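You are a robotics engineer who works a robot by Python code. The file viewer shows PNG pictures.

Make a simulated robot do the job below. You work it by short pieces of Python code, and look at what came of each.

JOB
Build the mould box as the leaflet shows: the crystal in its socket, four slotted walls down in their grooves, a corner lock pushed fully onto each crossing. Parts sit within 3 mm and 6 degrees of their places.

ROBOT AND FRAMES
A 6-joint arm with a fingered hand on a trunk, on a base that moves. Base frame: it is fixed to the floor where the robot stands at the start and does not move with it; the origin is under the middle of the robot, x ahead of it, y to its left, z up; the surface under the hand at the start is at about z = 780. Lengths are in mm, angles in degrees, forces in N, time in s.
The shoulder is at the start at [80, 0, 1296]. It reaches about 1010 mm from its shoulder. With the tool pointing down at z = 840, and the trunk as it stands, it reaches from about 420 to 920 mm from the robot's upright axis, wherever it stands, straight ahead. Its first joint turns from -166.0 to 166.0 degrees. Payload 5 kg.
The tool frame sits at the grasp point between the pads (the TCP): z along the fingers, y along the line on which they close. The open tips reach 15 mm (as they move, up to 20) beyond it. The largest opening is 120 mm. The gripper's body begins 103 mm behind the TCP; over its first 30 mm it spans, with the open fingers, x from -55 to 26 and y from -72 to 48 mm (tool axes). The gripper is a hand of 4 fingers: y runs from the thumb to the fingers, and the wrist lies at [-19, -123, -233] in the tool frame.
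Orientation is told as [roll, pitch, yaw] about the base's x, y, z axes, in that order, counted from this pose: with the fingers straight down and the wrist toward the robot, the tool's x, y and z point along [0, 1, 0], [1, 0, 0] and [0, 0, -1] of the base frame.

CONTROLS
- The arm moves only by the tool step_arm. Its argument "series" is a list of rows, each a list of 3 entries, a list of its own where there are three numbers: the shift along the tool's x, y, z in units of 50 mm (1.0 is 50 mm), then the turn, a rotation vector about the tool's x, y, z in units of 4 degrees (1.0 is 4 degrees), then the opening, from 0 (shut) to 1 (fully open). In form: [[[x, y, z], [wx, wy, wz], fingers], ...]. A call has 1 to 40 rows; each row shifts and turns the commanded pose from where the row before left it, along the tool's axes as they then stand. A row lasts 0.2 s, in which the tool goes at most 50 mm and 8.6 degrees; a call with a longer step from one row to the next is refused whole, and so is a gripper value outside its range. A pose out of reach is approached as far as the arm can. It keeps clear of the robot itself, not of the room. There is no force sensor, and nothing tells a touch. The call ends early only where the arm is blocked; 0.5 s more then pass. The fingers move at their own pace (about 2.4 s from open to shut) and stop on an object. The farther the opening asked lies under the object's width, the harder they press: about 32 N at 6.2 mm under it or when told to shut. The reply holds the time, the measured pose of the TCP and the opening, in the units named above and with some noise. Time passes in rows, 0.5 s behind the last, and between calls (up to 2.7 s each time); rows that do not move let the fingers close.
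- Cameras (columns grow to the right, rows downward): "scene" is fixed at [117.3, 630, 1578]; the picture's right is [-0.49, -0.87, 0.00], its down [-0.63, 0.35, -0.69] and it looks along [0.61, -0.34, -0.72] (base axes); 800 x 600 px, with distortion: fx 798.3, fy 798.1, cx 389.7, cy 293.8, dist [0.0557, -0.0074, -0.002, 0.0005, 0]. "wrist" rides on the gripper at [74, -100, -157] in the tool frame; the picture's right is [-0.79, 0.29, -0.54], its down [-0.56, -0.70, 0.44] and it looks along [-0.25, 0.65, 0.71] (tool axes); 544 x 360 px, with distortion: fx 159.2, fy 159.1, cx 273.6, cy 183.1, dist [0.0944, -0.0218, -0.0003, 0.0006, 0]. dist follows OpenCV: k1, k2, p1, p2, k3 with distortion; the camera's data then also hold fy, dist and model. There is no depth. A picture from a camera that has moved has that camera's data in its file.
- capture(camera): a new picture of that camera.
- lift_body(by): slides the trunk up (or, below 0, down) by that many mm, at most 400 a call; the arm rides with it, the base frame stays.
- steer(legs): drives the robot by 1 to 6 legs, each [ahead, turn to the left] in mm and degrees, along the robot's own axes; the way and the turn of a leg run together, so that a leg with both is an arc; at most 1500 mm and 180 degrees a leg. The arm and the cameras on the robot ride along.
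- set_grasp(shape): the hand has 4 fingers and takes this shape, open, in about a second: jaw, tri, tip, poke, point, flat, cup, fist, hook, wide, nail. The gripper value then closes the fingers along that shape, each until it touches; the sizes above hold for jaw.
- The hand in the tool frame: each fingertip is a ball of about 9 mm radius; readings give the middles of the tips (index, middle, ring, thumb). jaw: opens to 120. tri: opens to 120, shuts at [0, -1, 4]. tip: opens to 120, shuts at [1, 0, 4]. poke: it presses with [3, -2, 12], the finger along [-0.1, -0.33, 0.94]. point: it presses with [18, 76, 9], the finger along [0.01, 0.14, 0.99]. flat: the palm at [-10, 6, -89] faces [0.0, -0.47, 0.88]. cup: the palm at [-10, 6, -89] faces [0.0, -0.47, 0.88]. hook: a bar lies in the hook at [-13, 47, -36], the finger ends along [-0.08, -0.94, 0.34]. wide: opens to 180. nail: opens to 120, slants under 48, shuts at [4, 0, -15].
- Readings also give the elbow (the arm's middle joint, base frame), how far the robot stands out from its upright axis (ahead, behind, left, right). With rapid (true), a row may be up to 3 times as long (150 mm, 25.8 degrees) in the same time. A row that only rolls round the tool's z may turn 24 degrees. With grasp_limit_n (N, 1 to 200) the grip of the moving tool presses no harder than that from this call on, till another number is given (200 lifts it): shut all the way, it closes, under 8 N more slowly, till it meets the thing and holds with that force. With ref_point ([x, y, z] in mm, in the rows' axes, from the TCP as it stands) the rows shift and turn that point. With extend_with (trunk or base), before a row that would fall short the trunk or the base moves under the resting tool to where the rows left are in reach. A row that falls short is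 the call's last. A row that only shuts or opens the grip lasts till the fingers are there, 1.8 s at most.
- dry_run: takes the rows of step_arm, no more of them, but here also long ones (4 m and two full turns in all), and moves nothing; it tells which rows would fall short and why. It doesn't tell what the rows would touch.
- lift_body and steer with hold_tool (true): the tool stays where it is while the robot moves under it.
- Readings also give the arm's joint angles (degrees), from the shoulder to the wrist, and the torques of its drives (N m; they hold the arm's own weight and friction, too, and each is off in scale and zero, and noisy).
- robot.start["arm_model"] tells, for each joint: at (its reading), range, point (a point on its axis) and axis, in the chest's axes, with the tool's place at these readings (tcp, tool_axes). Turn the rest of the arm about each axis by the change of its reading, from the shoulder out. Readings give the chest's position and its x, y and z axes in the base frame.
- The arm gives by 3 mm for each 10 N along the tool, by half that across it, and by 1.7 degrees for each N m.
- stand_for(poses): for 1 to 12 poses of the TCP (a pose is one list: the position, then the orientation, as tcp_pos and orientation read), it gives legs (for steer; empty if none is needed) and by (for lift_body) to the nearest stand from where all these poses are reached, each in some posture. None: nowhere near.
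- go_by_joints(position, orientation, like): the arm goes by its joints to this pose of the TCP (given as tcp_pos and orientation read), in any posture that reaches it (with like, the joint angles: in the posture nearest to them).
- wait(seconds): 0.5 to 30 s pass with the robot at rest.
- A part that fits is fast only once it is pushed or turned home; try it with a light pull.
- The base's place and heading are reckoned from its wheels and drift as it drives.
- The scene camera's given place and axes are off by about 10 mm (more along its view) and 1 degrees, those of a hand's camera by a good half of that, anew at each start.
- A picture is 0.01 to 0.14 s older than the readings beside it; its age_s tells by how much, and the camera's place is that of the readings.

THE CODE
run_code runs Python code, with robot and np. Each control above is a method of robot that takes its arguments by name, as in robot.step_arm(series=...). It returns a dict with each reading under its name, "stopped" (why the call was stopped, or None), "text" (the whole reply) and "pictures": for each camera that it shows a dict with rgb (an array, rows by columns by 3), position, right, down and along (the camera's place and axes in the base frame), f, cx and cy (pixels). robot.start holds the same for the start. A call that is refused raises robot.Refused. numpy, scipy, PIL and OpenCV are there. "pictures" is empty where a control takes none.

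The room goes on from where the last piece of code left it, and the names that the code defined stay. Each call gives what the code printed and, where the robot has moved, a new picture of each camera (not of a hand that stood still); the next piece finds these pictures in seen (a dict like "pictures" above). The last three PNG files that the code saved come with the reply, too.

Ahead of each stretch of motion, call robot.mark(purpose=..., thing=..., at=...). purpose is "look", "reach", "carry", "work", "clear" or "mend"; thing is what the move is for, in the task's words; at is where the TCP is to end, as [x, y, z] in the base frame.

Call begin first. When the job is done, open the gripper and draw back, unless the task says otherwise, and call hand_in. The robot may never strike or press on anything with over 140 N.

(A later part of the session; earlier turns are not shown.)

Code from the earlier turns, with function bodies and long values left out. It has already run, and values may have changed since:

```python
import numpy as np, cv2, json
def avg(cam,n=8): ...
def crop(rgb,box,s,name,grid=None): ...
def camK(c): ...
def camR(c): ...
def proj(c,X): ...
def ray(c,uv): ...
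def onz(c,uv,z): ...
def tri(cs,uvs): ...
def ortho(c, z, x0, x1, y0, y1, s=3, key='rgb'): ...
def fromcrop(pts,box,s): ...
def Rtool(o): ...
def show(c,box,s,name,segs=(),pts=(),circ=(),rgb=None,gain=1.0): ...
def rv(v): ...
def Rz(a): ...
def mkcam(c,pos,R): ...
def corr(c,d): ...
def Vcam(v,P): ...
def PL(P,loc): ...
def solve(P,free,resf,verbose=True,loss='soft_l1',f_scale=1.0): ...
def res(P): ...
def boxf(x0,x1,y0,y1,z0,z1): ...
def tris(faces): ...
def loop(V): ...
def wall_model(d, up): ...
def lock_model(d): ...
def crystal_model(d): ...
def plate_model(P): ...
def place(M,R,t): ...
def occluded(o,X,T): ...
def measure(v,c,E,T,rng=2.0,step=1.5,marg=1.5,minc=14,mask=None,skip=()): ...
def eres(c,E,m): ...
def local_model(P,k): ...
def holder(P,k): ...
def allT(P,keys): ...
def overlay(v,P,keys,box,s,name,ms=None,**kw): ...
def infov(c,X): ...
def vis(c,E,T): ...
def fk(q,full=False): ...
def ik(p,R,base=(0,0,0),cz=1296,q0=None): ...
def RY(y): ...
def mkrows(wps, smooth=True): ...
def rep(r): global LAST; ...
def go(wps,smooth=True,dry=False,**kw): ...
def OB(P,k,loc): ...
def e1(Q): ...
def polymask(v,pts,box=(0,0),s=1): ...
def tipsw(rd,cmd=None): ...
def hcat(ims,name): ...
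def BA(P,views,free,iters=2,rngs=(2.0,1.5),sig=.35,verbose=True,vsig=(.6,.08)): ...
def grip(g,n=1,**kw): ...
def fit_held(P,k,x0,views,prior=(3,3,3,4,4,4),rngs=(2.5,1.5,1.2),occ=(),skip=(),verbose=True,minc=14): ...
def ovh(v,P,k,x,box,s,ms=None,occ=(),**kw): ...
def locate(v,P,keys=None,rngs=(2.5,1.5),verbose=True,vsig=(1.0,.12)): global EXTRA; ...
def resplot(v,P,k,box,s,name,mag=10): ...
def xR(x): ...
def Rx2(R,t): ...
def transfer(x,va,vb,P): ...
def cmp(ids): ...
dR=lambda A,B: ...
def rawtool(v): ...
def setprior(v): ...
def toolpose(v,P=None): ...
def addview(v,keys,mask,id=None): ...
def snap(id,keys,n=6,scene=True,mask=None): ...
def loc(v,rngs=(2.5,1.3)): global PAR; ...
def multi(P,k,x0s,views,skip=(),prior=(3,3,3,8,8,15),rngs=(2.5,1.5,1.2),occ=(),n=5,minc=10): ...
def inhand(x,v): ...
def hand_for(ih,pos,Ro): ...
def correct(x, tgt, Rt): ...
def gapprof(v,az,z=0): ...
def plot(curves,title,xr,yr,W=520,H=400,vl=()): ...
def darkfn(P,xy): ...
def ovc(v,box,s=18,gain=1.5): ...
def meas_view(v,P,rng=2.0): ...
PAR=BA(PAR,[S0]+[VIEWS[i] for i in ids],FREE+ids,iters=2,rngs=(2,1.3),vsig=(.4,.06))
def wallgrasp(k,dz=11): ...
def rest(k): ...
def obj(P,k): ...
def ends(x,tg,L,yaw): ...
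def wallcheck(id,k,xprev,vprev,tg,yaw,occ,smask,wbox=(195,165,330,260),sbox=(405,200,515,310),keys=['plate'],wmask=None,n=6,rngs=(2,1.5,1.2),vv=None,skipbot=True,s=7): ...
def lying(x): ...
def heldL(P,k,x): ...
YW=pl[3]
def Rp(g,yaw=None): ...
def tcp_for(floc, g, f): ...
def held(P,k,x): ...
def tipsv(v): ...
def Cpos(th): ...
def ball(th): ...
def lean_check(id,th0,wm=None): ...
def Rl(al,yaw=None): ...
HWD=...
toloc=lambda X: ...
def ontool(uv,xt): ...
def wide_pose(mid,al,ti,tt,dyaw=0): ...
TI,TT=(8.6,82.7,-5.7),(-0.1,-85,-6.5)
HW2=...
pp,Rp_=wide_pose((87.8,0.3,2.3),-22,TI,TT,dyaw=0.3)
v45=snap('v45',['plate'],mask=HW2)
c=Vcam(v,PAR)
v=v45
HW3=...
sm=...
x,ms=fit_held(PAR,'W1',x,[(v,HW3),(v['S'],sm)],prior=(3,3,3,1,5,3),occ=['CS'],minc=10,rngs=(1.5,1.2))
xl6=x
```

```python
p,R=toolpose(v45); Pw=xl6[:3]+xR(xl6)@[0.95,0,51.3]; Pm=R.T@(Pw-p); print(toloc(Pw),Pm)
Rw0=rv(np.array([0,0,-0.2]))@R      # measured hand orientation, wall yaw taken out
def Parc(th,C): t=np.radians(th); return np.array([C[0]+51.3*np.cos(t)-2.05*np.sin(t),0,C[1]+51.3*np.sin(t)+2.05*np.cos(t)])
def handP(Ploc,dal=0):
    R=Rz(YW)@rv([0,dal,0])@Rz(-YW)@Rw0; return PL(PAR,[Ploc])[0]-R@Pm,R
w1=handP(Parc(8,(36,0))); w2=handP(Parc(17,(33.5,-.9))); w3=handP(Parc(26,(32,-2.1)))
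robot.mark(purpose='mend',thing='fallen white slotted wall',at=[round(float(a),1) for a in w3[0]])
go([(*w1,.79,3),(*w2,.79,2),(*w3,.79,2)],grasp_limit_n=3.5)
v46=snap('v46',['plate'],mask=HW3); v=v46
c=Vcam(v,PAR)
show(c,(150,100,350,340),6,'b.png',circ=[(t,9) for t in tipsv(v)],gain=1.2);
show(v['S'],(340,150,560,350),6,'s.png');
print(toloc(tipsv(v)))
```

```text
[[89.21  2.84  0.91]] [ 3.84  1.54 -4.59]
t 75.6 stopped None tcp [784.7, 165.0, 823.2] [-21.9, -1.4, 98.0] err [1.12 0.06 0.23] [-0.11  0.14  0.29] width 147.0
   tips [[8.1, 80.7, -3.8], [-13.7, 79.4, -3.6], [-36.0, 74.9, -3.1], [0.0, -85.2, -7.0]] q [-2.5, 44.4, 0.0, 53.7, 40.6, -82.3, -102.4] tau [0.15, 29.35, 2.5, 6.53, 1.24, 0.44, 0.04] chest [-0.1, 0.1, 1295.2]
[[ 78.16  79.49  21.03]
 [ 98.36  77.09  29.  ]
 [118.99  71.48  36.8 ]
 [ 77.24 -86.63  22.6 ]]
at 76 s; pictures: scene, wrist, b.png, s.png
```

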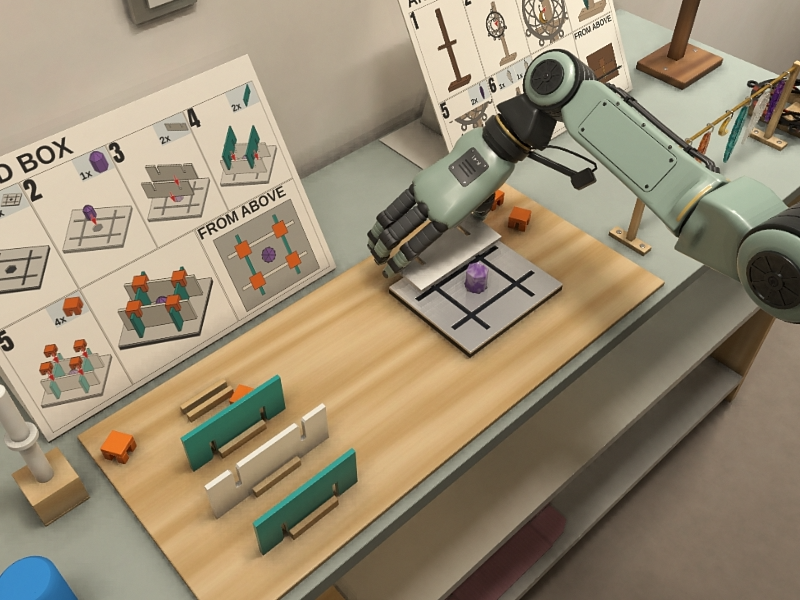

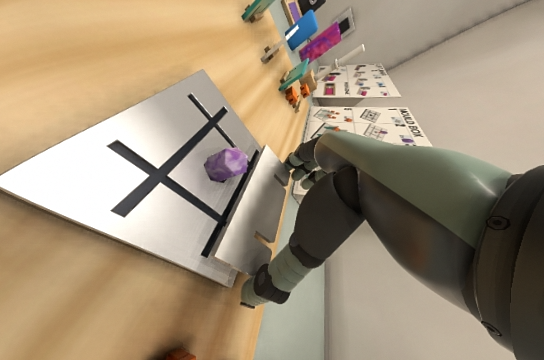

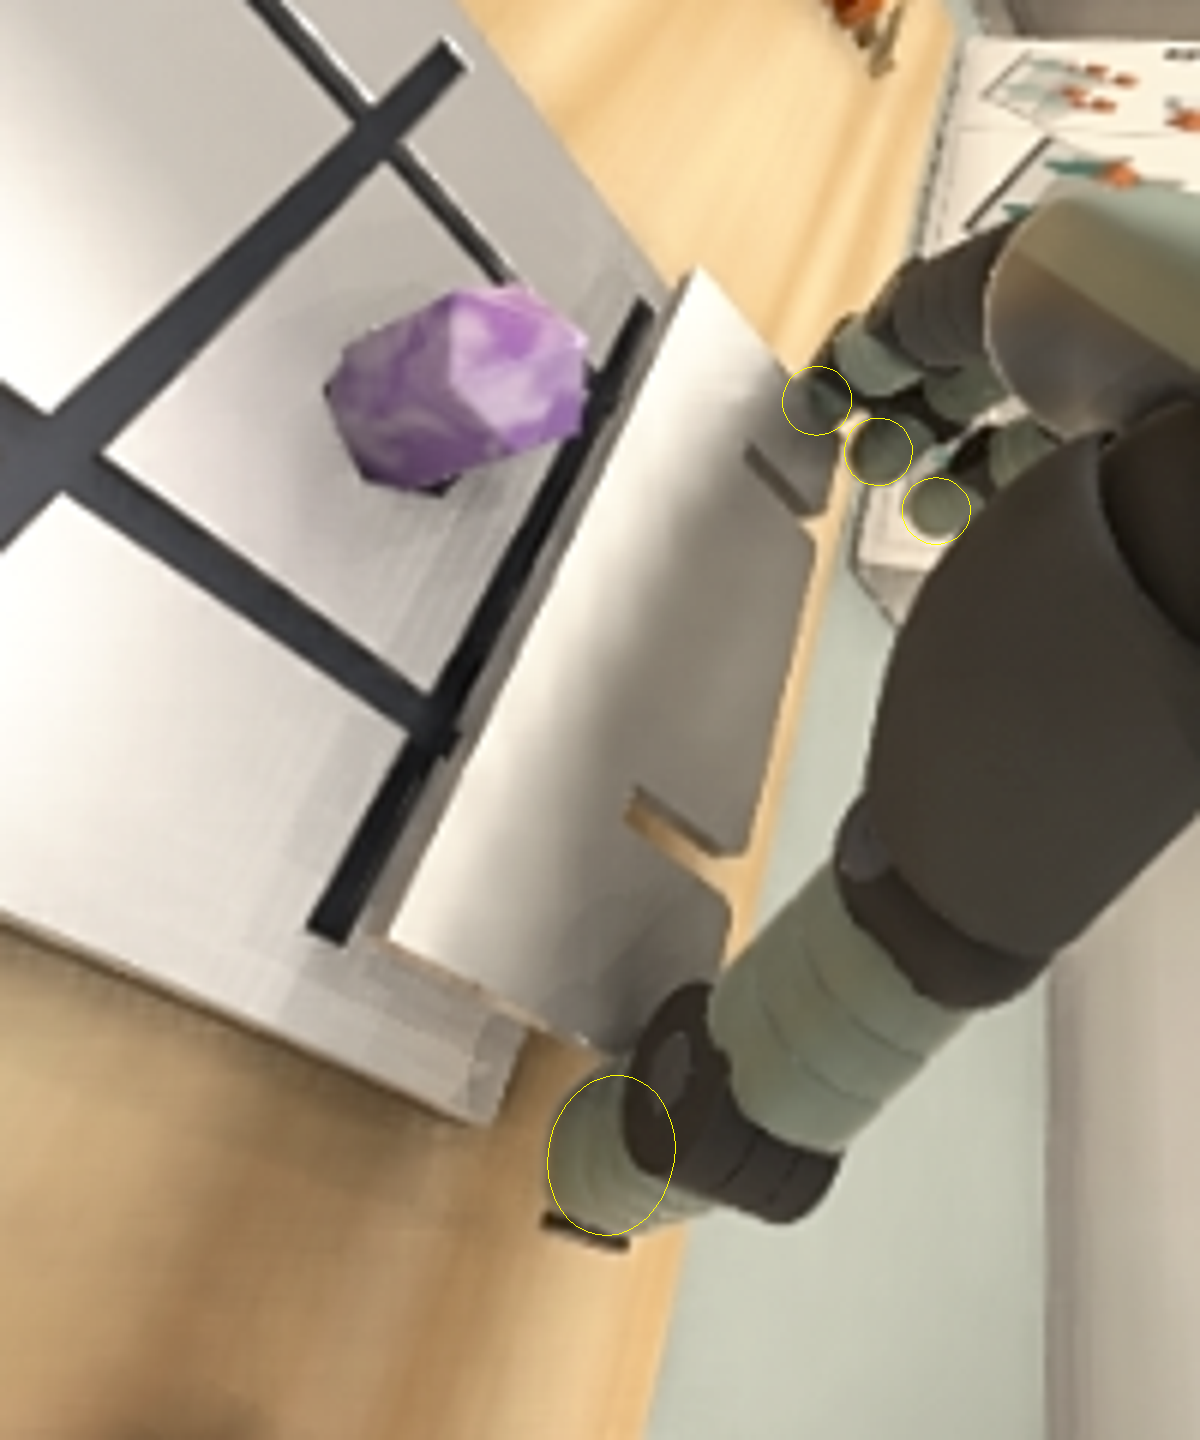

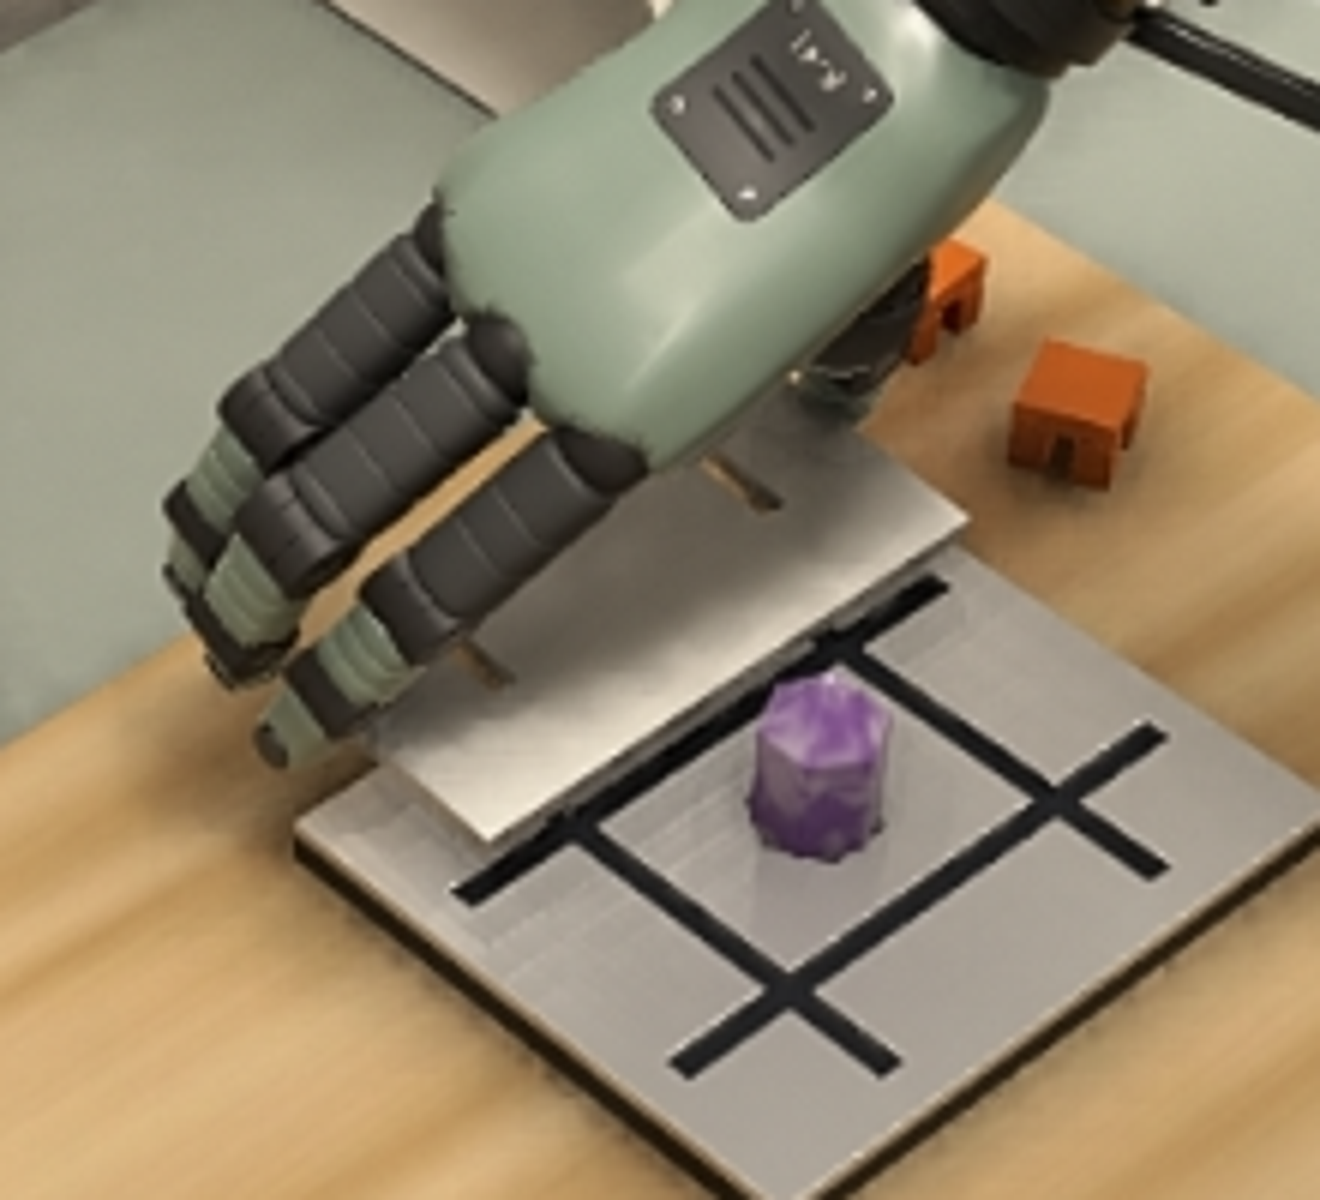

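```python
HW4=HW3|HW2
def widefit(v,ths,sm,wm=HW4,dys=(-3,-1.5,0),wbox=(190,120,305,295),sbox=(385,195,525,320),skip=(),dz=(0,),hP=51.3):
    p,R=toolpose(v); P_=p+R@Pm; xs=[]
    for th in ths:
        for dy in dys:
          for d in dz:
            x=np.r_[0,0,0,0,90-th,YW]; x[:3]=P_+Rz(YW)@[0,dy,0]-xR(x)@[0.95,0,hP+d]; xs.append(x)
    x=multi(PAR,'W1',xs,[(v,wm),(v['S'],sm)],prior=(3,3,3,.6,5,1),occ=['CS'],rngs=(2,1.3,1.2),n=4,skip=skip)
    x,ms=fit_held(PAR,'W1',x,[(v,wm),(v['S'],sm)],prior=(3,3,3,1,5,3),occ=['CS'],minc=10,rngs=(1.5,1.2),skip=skip)
    PAR['@W1']=x
    print('local',toloc(x[:3]),'theta',90-x[4],x[3],x[5]-YW,'C',toloc(x[:3]+xR(x)@[3,0,0]))
    print('P in wall',(P_-x[:3])@xR(x),'tips in wall frame',(tipsv(v)-x[:3])@xR(x))
    hcat([ovh(v,PAR,'W1',x,wbox,7,ms[0],occ=['CS']),ovh(v['S'],PAR,'W1',x,sbox,7,ms[1],occ=['CS'])],'a.png')
    return x
v=v46; v['mask']=HW4
PAR['@W1']=transfer(xl6,v45,v,PAR); v['occ']=['plate','CS','@W1']; loc(v)
sm=polymask(v['S'],[(155,580),(160,490),(215,395),(410,230),(430,170),(660,0),(1150,0),(1050,110),(935,260),(900,390),(860,430),(800,410),(780,400),(650,485),(440,655),(370,740),(280,780),(245,740),(210,690)],(340,150),6)
xl7=widefit(v,(0,3,6,9,12),sm)
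```

```text
v46 [ 1.07 -0.51 -0.43 -0.07 -0.15 -0.08] +- [0.15 0.12 0.07 0.03 0.05 0.04]
rms 0.5744942276298105 969
v46 {'plate': (963, 0.41)}
tool-cmd [ 1.    0.43 -0.19] [-0.13 -0.01  0.21]
(594.6, array([729.95, 154.62, 821.52,  -0.49,  84.2 ,  10.63]))
(589.0, array([729.92, 154.62, 821.53,  -0.5 ,  84.21,  10.62]))
(580.7, array([729.85, 154.59, 821.55,  -0.49,  84.22,  10.64]))
(578.3, array([729.86, 154.6 , 821.53,  -0.5 ,  84.2 ,  10.64]))
x [729.88 154.59 821.52  -0.51  84.19  10.65] +- [0.09 0.06 0.13 0.08 0.16 0.07]
rms 0.5995035830073464 818
[(488, 0.42), (324, 0.53)]
local [[27.74 -2.2  17.93]] theta 5.808644489194961 -0.5131565719643815 0.2445608066107745 C [[28.04 -2.21 14.95]]
P in wall [ 1.02  1.9  50.71] tips in wall frame [[  1.05  81.18  51.26]
 [ -4.82  78.57  72.13]
 [-10.46  72.74  93.39]
 [ -0.28 -84.93  48.89]]
at 76 s; pictures: a.png
```

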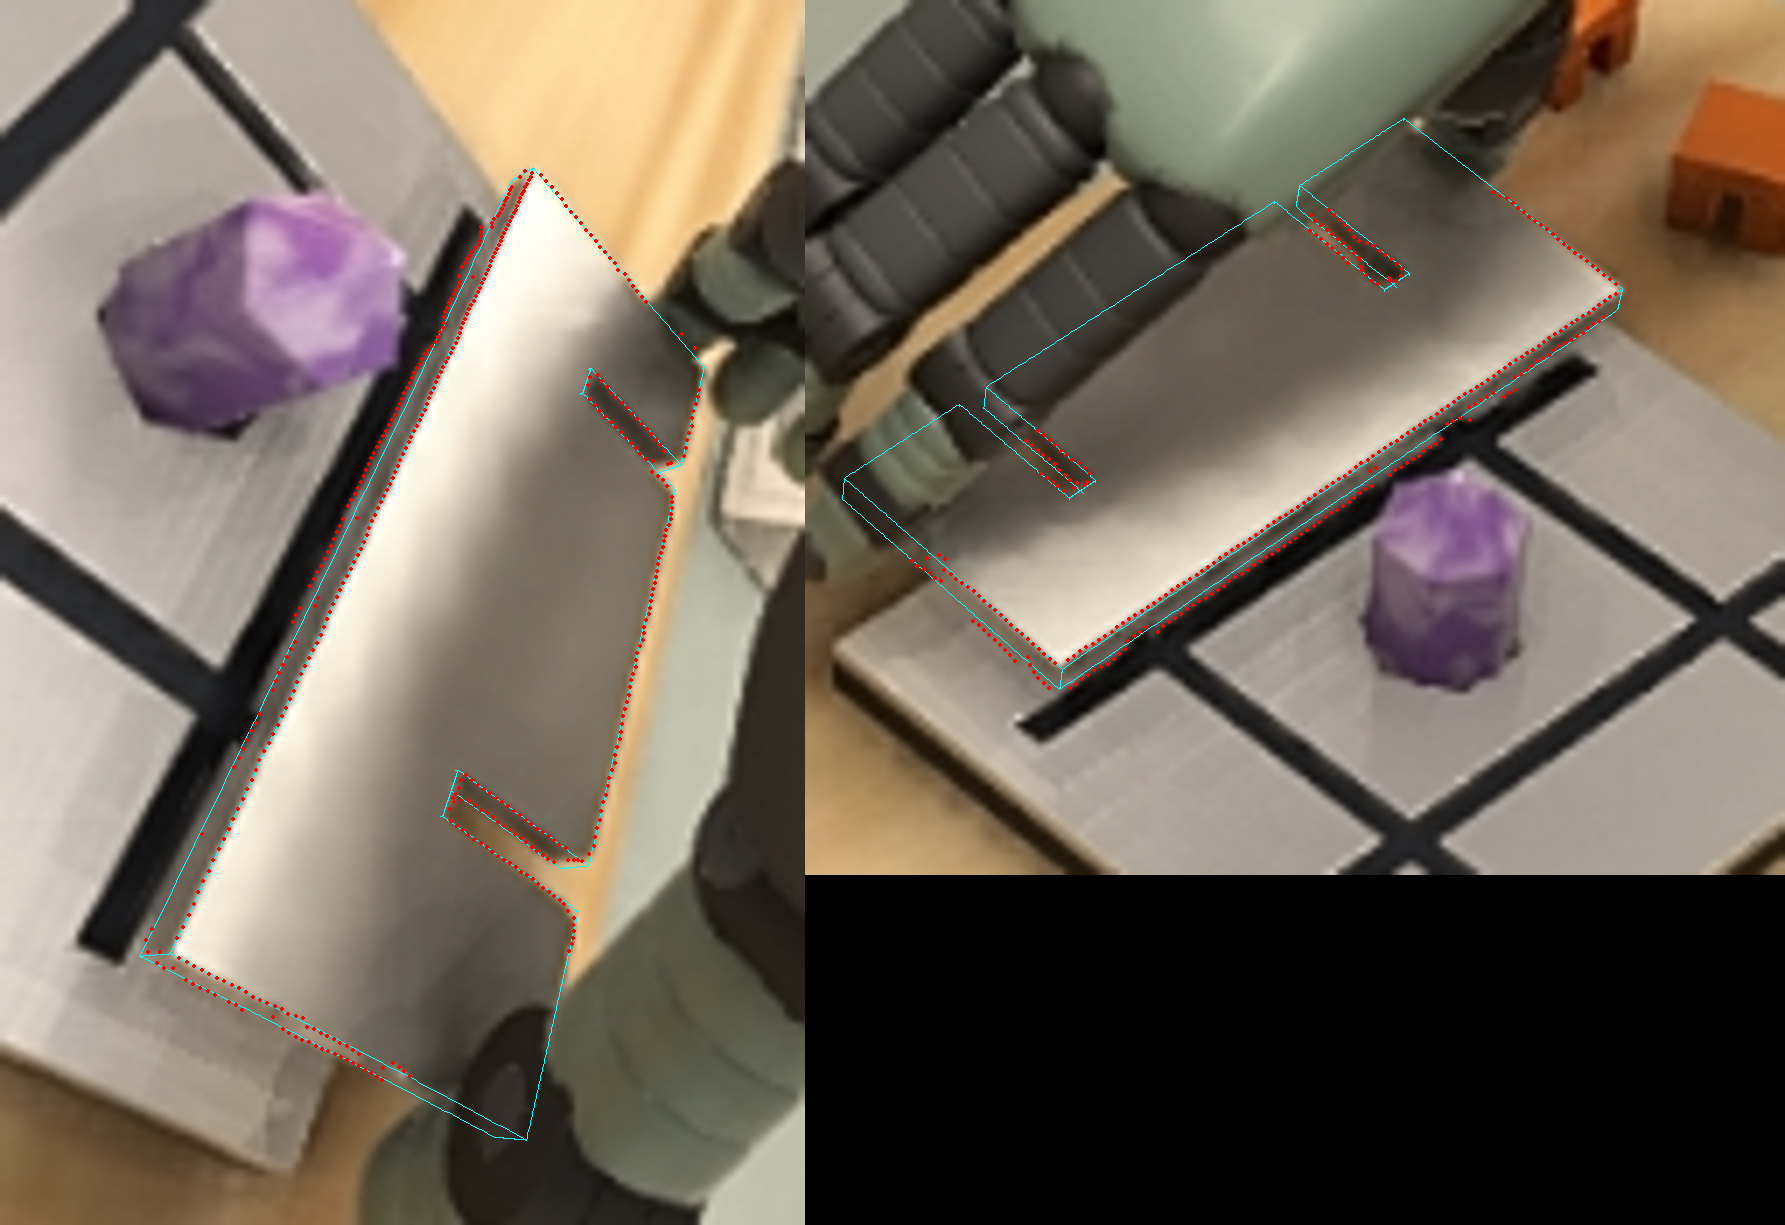

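```python
w4=handP((77,1.5,27)); w5=handP((75,2,36))
robot.mark(purpose='mend',thing='fallen white slotted wall',at=[round(float(a),1) for a in w5[0]])
go([(*w4,.79,3),(*w5,.79,3)],grasp_limit_n=2.2)
v47=snap('v47',['plate'],mask=HW4); v=v47
c=Vcam(v,PAR)
show(c,(150,100,350,340),6,'b.png',circ=[(t,9) for t in tipsv(v)],gain=1.2);
show(v['S'],(340,150,560,350),6,'s.png');
print(toloc(tipsv(v)))
```

```text
t 77.3 stopped None tcp [781.5, 166.2, 835.7] [-21.9, -1.4, 98.0] err [ 0.46 -0.31 -1.04] [-0.11  0.14  0.29] width 145.7
   tips [[7.4, 81.0, -3.5], [-13.7, 79.4, -3.6], [-36.0, 74.9, -3.1], [0.0, -85.2, -7.0]] q [-2.6, 44.0, 0.0, 57.0, 40.4, -84.4, -100.5] tau [0.27, 29.03, 2.11, 7.17, 1.3, 0.43, 0.02] chest [-0.0, 0.2, 1295.2]
[[ 75.95  81.04  35.14]
 [ 95.38  78.4   43.08]
 [116.03  72.81  50.85]
 [ 74.31 -85.34  37.06]]
at 77 s; pictures: scene, wrist, b.png, s.png
```

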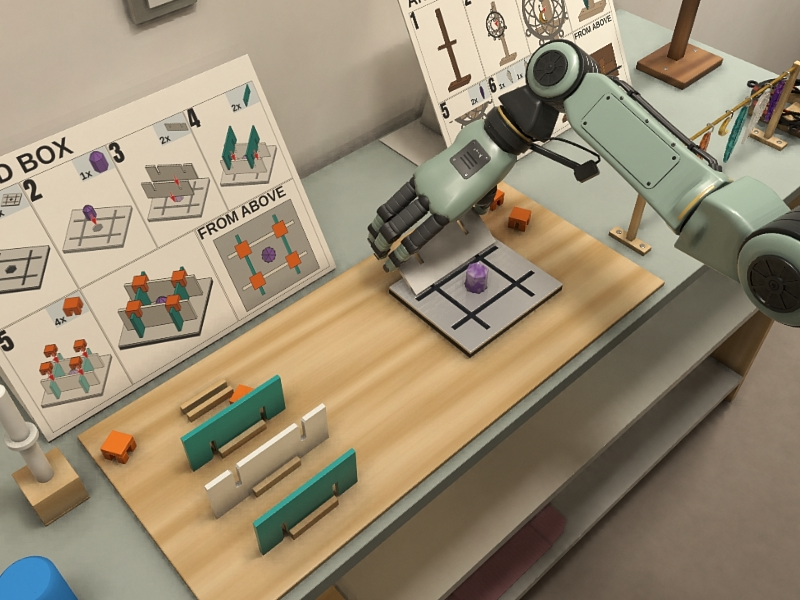

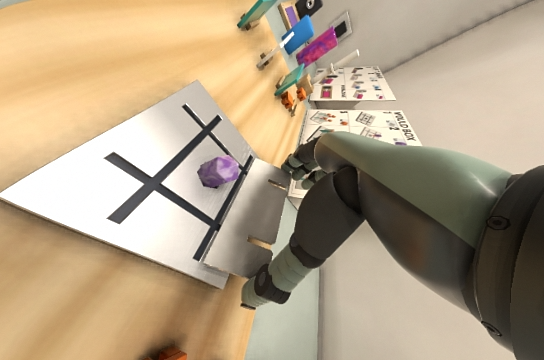

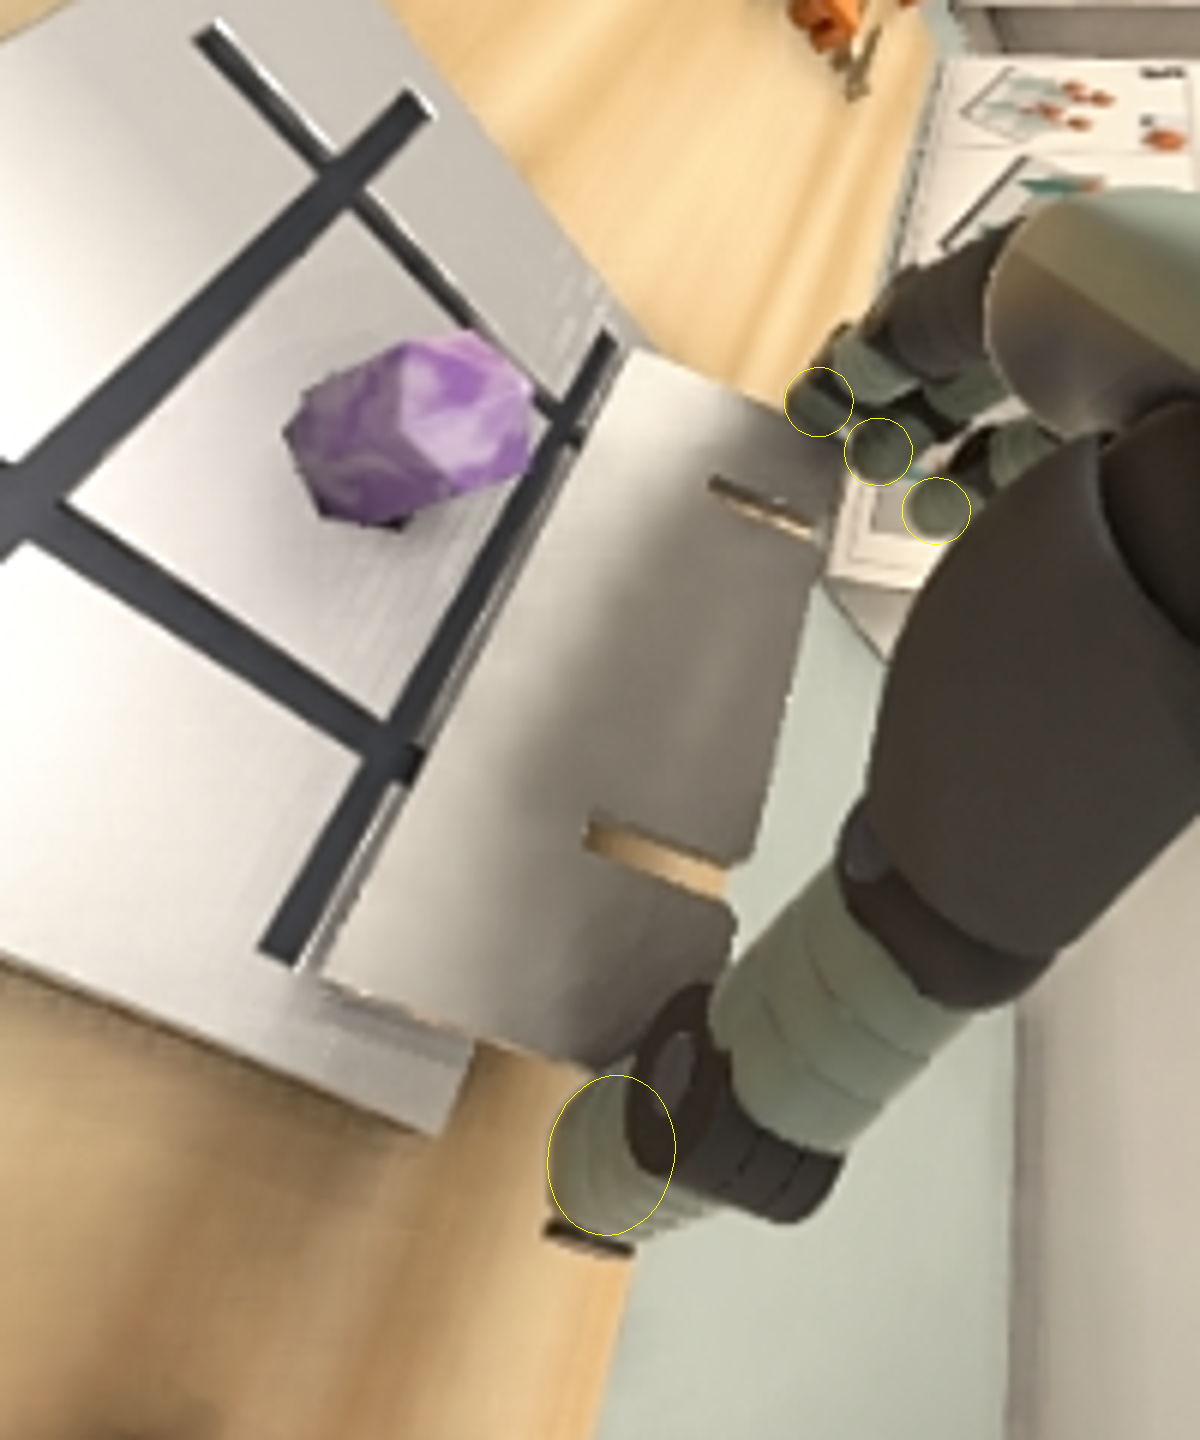

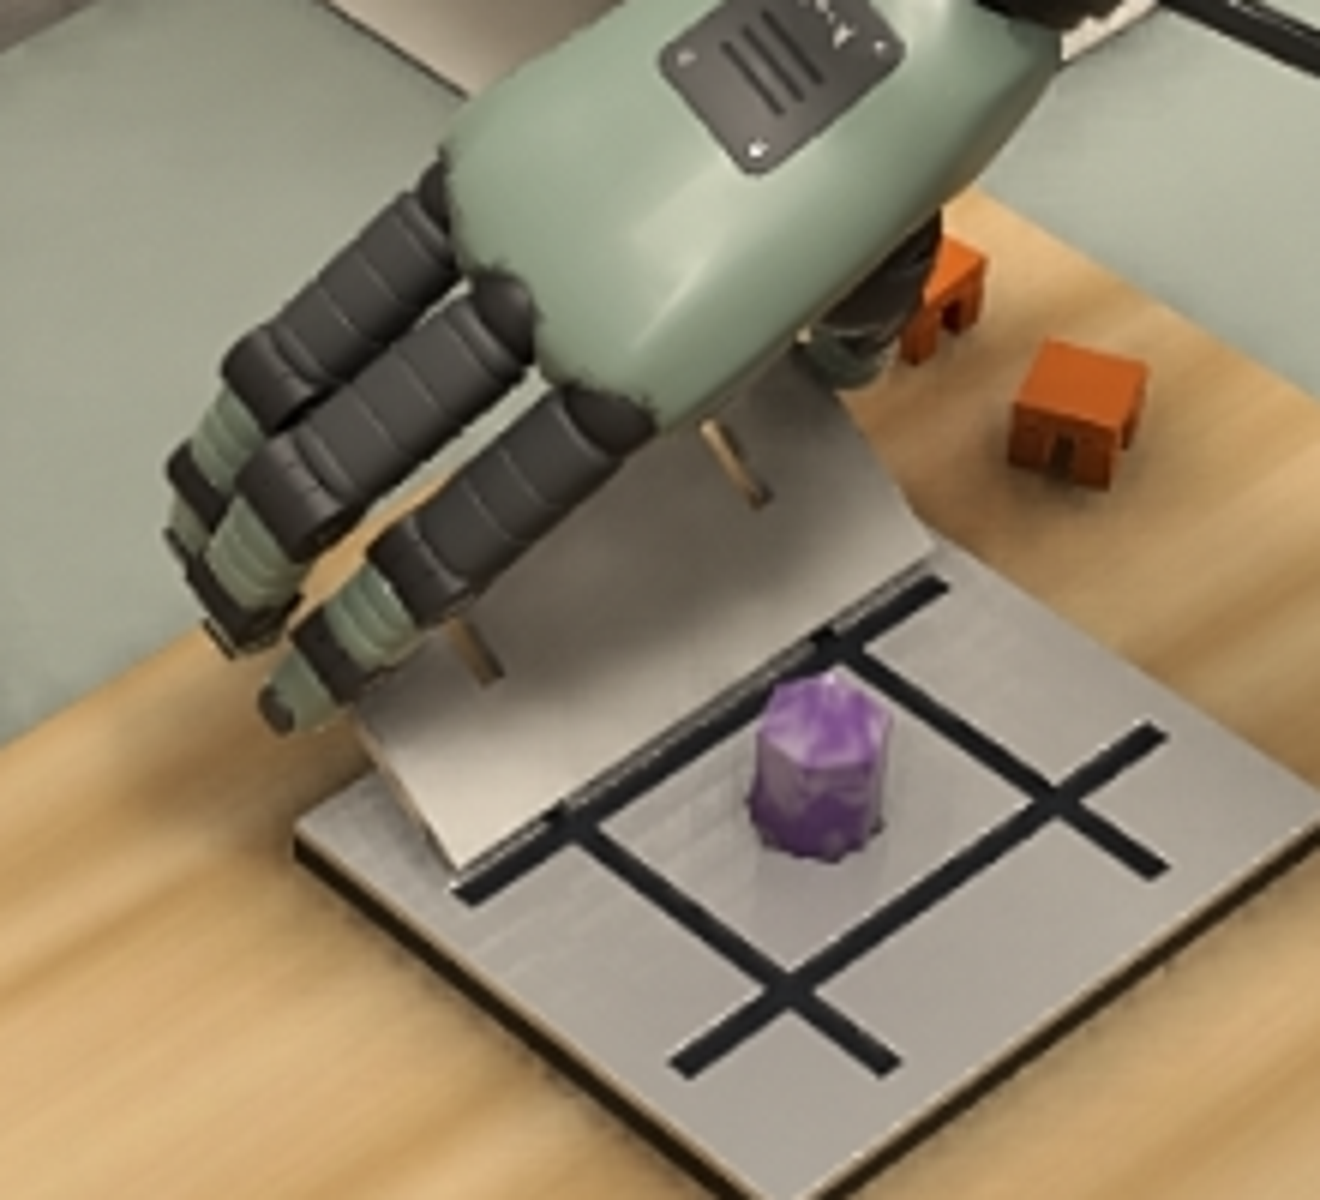

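```python
v=v47
x=np.r_[0,0,0,0,47,YW]; p,R=toolpose(v); x[:3]=p+R@Pm-xR(x)@[0.95,1.5,50.7]; PAR['@W1']=x; v['occ']=['plate','CS','@W1']; loc(v)
sm=polymask(v['S'],[(155,545),(160,460),(215,355),(410,190),(430,130),(620,0),(1150,0),(1060,80),(945,215),(900,360),(860,400),(800,370),(790,360),(660,445),(450,625),(370,705),(285,745),(250,705),(210,660)],(340,150),6)
xl8=widefit(v,(39,42,45,48),sm,dys=(-2.5,-1),hP=50,wbox=(190,140,305,295))
```

```text
v47 [ 0.78 -0.7  -0.16 -0.04 -0.09 -0.12] +- [0.16 0.14 0.08 0.03 0.05 0.04]
rms 0.5418488659033129 944
v47 {'plate': (938, 0.37)}
tool-cmd [ 0.23 -0.03  0.17] [-0.22  0.02  0.27]
(575.4, array([740.01, 157.03, 807.45,  -0.59,  52.67,  10.49]))
(575.4, array([740.03, 157.03, 807.43,  -0.59,  52.63,  10.49]))
(575.0, array([740.02, 157.03, 807.45,  -0.58,  52.63,  10.5 ]))
(555.5, array([739.94, 157.1 , 807.54,  -0.5 ,  52.65,  10.52]))
x [739.95 157.   807.54  -0.66  52.94  10.45] +- [0.13 0.06 0.18 0.08 0.34 0.07]
rms 0.4201097405168716 695
[(421, 0.34), (268, 0.23)]
local [[38.07 -1.65  3.95]] theta 37.06214701444024 -0.6570597929102725 0.04699114102057855 C [[39.88 -1.66  1.56]]
P in wall [-3.33  3.03 49.1 ] tips in wall frame [[ -2.93  82.58  49.96]
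 [  2.44  79.78  70.24]
 [  8.69  74.04  91.35]
 [ -4.95 -83.81  48.43]]
at 77 s; pictures: a.png
```

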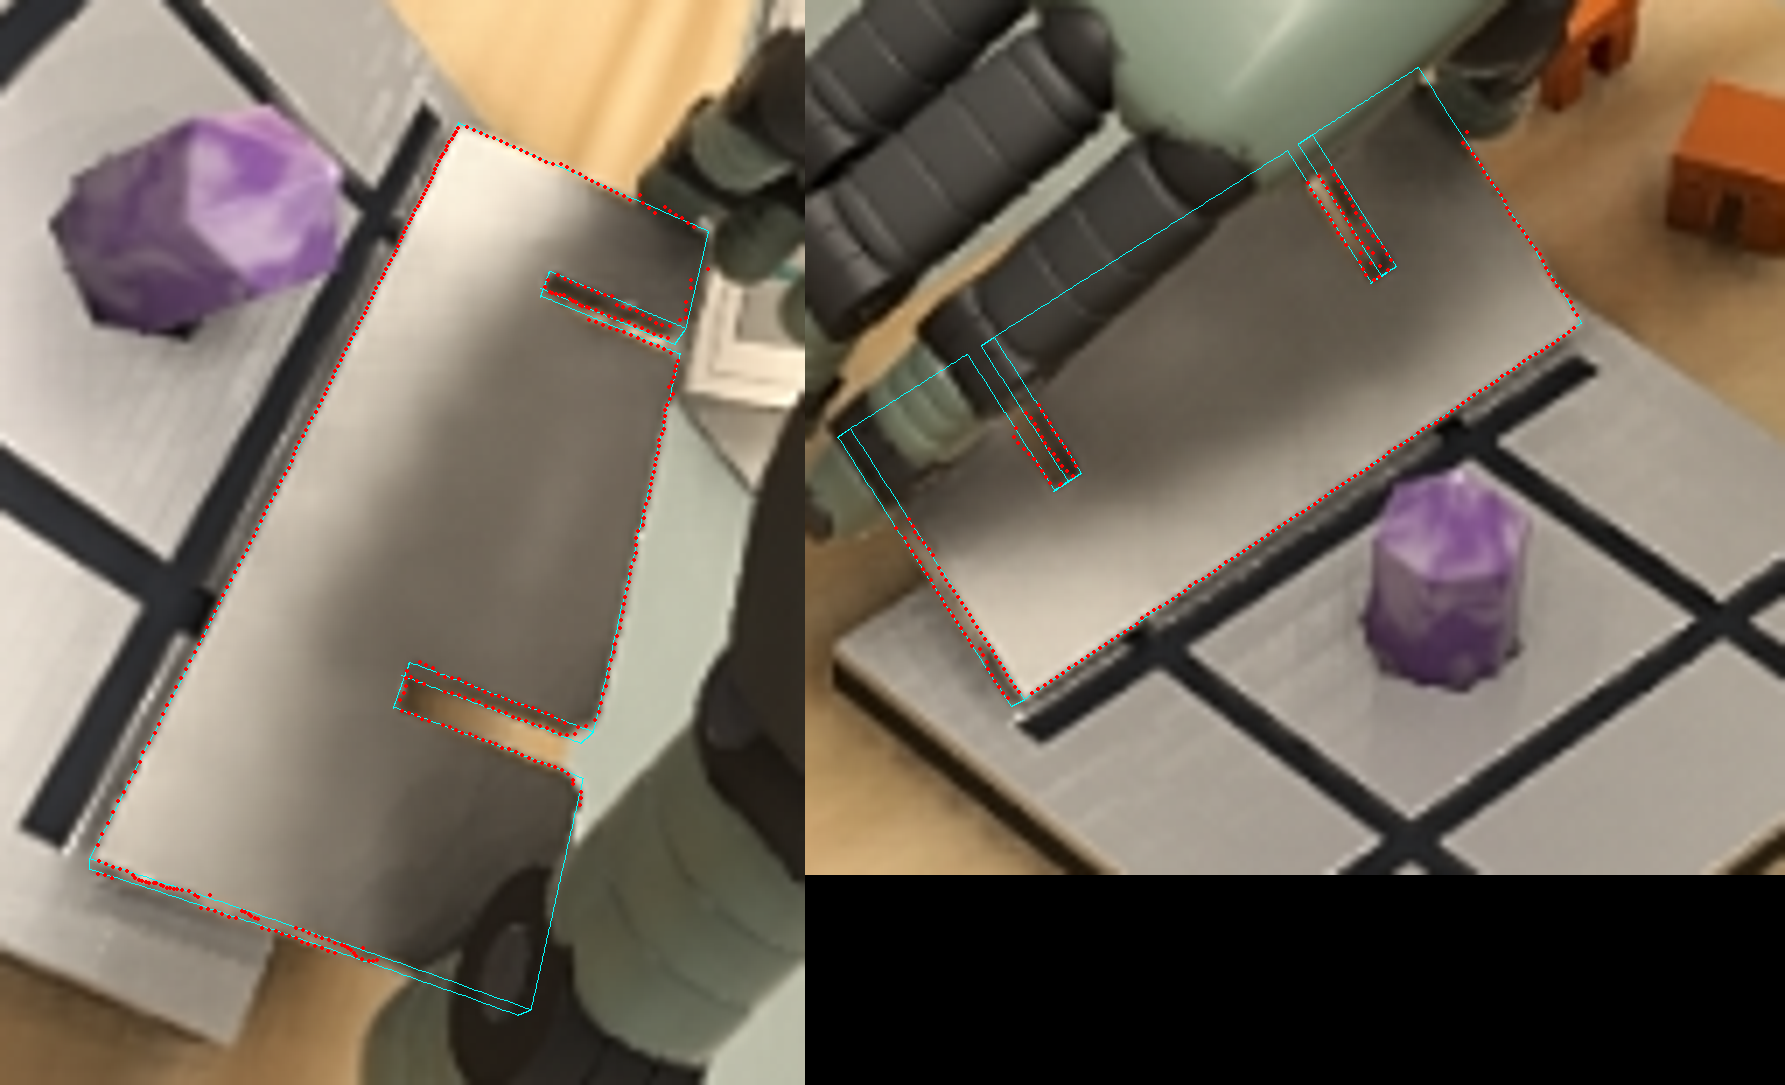

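```python
for vv,xx in ((v45,xl6),(v46,xl7),(v47,xl8)):
    x,ms=fit_held(PAR,'W1',xx,[(vv,HW4)],prior=(3,3,3,2,5,2),occ=['CS'],minc=10,rngs=(1.5,1.2,1.0))
    print(toloc(x[:3]),90-x[4],'tips',((tipsv(vv)-x[:3])@xR(x))[[0,1,3]].round(1).tolist())
ims=[show(Vcam(vv,PAR),(265,145,320,200),10,None,gain=1.8) for vv in (v45,v46,v47)]
hcat(ims,'a.png')
ims=[show(Vcam(vv,PAR),(230,245,295,315),9,None,gain=1.8) for vv in (v45,v46,v47)]
hcat(ims,'b.png')
s=avg('scene',10)
hcat([show(s,(365,235,425,295),12,None,gain=1.5),show(s,(455,180,515,240),12,None,gain=1.5)],'c.png')
```

```text
x [739.3  161.2  810.35  -0.18  95.41  10.51] +- [0.27 0.19 0.4  0.18 0.19 0.14]
rms 0.3566052153166721 451
[(445, 0.25)]
[[38.2   2.6   6.76]] -5.407278757957982 tips [[0.9, 81.4, 51.4], [-8.6, 75.8, 70.8], [1.1, -83.5, 51.4]]
x [729.24 154.13 822.54  -0.91  84.62  10.36] +- [0.27 0.19 0.43 0.19 0.25 0.14]
rms 0.5092877481231575 494
[(488, 0.39)]
[[27.02 -2.54 18.95]] 5.379425079931025 tips [[1.4, 81.6, 51.9], [-4.6, 78.9, 72.7], [0.8, -84.6, 49.5]]
x [739.44 156.54 808.26  -1.04  53.44  10.28] +- [0.29 0.17 0.42 0.16 0.53 0.12]
rms 0.39600929440557847 416
[(410, 0.28)]
[[37.49 -2.01  4.67]] 36.56114080015391 tips [[-2.8, 82.8, 50.3], [2.4, 79.9, 70.6], [-4.1, -83.6, 48.1]]
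at 77 s; pictures: a.png, b.png, c.png
```

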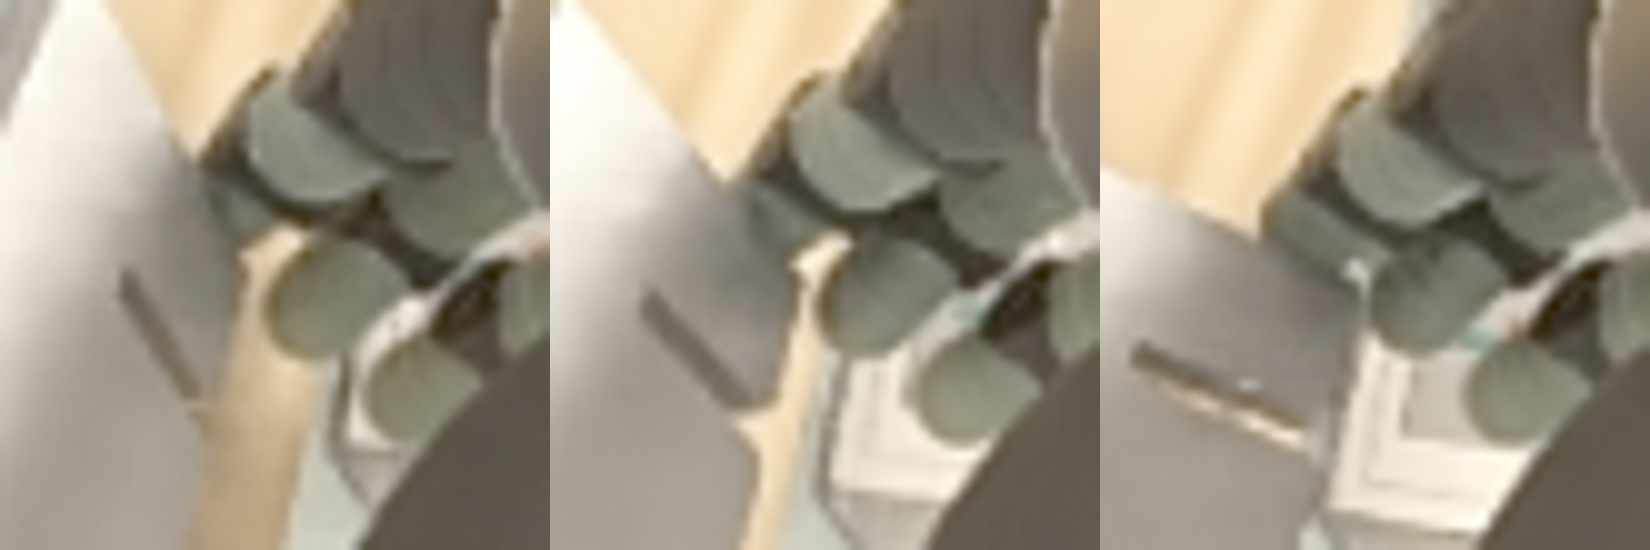

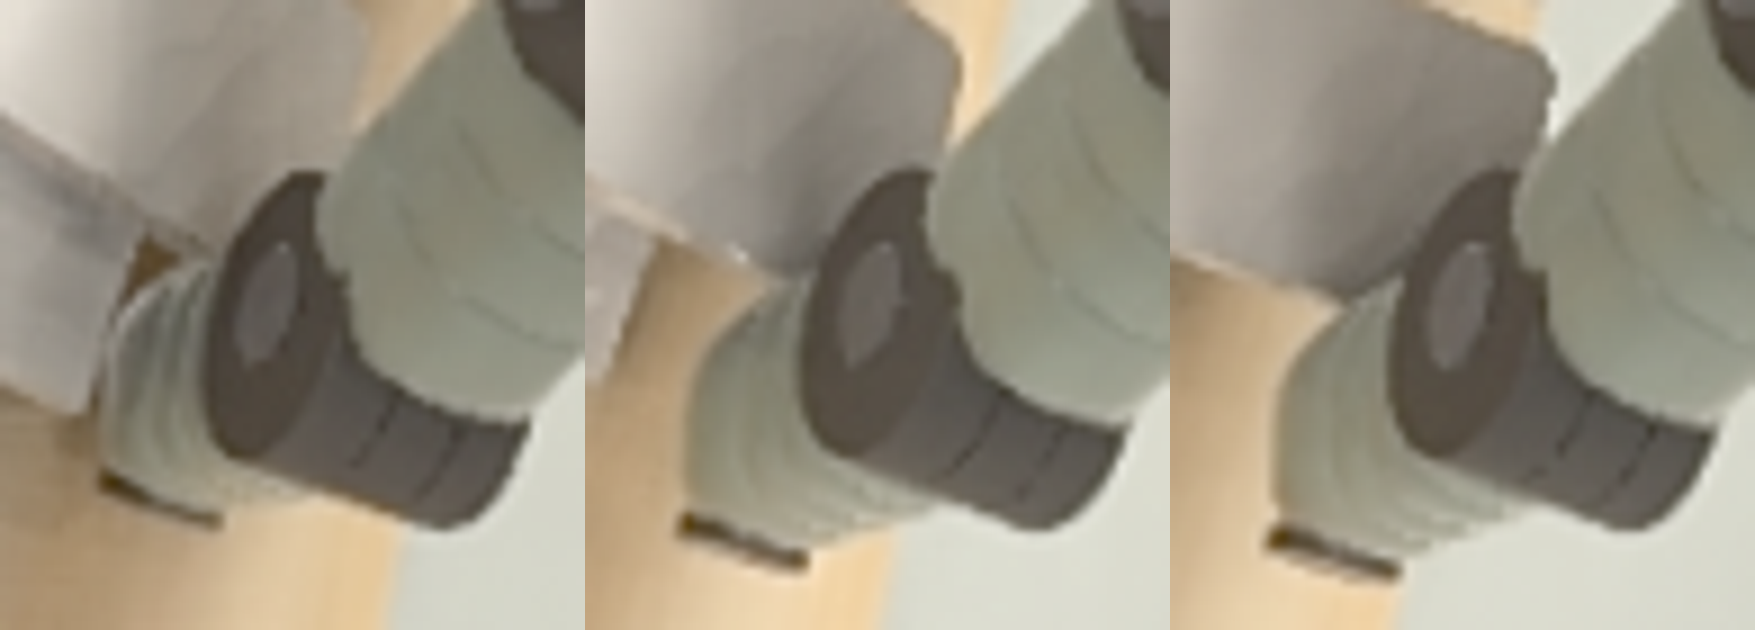

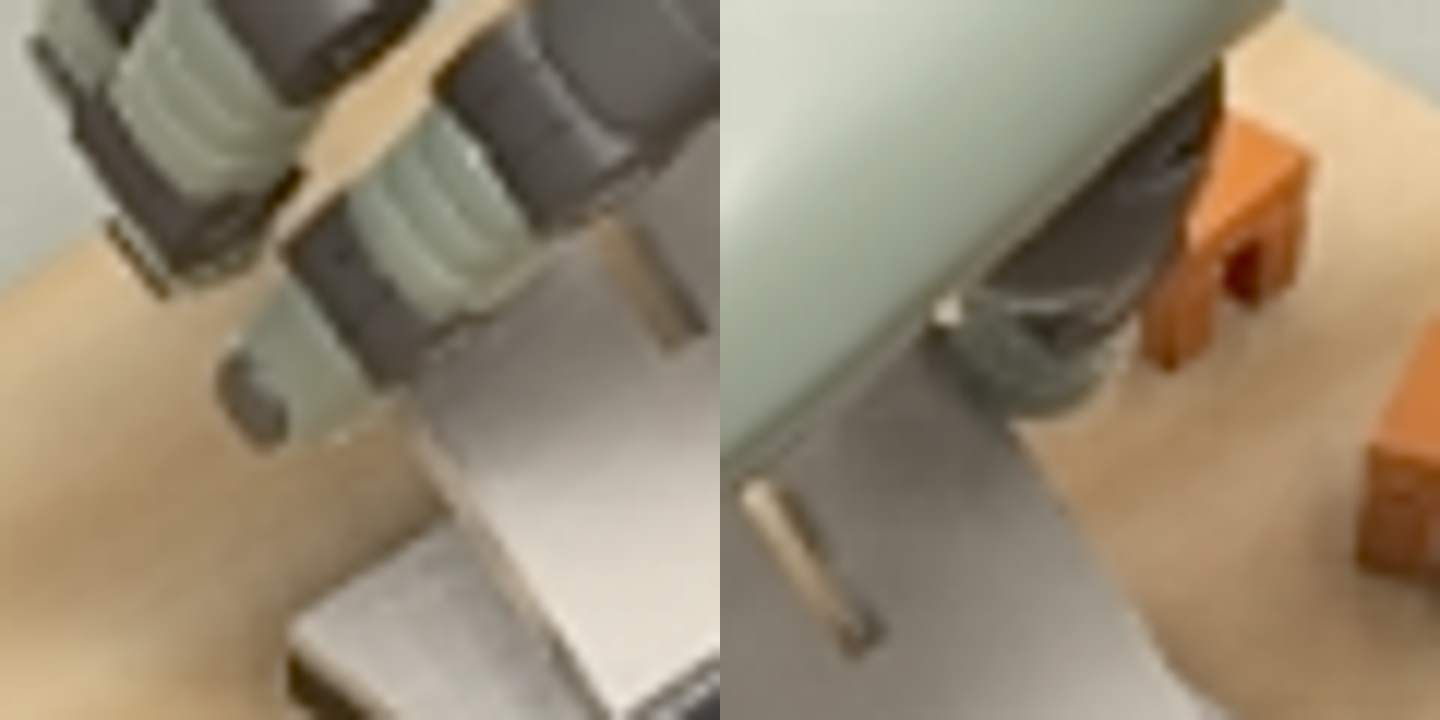

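```python
print('rack foot',onz(Vcam(v47['S'],PAR),[(631,240),(612,233),(650,248)],780))
def wallpose(th,foot):  # foot: local position of the bottom centre
    return np.r_[PL(PAR,[foot])[0],0,90-th,YW]
xa=xl8.copy(); xa[3]=-0.8; xa[:3]+=Rz(YW)@[-.2,-.15,.3]
wp=[]
for th,fx,fy,cz in ((44,37,-.6,2.8),(54,36,0,3),(65,35,0,3)):
    xt=wallpose(th,(fx,fy,cz+3*np.cos(np.radians(th)))); p_,R_=correct(xa,xt[:3],xR(xt)); wp.append((p_,R_,.79,3))
xt=wallpose(90,(32.94,0,-3)); pf,Rf=correct(xa,xt[:3],xR(xt)); print(ik(pf,Rf,q0=LAST['joint angles']), 'cam',toloc(pf+Rf@[74,-100,-157]),'wrist',pf+Rf@[-19,-123,-233])
robot.mark(purpose='mend',thing='fallen white slotted wall',at=[round(float(a),1) for a in wp[-1][0]])
go(wp,grasp_limit_n=4)
v48=snap('v48',['plate'],mask=HW4); v=v48
c=Vcam(v,PAR)
show(c,(150,100,350,340),6,'b.png',circ=[(t,9) for t in tipsv(v)],gain=1.2);
show(v['S'],(370,170,590,370),6,'s.png');
print(toloc(tipsv(v)))
```

```text
rack foot [[ 676.6  -102.99  780.  ]
 [ 702.02  -90.45  780.  ]
 [ 650.16 -113.8   780.  ]]
(array([   0.68,   11.86,    0.  ,   87.48,   70.3 ,  -52.76, -148.26]), np.float64(3.4614907669006587e-13)) cam [[-135.61  -95.95   10.84]] wrist [542.96  -5.6  922.17]
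t 79.8 stopped None tcp [760.4, 163.7, 852.5] [-49.9, -3.3, 98.6] err [ 0.56 -0.1  -0.75] [-0.08  0.05 -0.1 ] width 145.6
   tips [[7.4, 81.0, -3.5], [-14.5, 78.5, -1.5], [-35.9, 75.7, -2.0], [-0.1, -83.4, -6.2]] q [-0.9, 24.1, 0.0, 84.2, 48.8, -69.9, -115.0] tau [0.36, 21.86, 2.33, 8.02, 1.48, 0.97, 0.06] chest [0.1, 0.2, 1295.2]
[[ 54.66  82.72  50.04]
 [ 70.18  78.87  65.33]
 [ 83.47  74.72  81.84]
 [ 52.38 -81.84  48.14]]
at 80 s; pictures: scene, wrist, b.png, s.png
```

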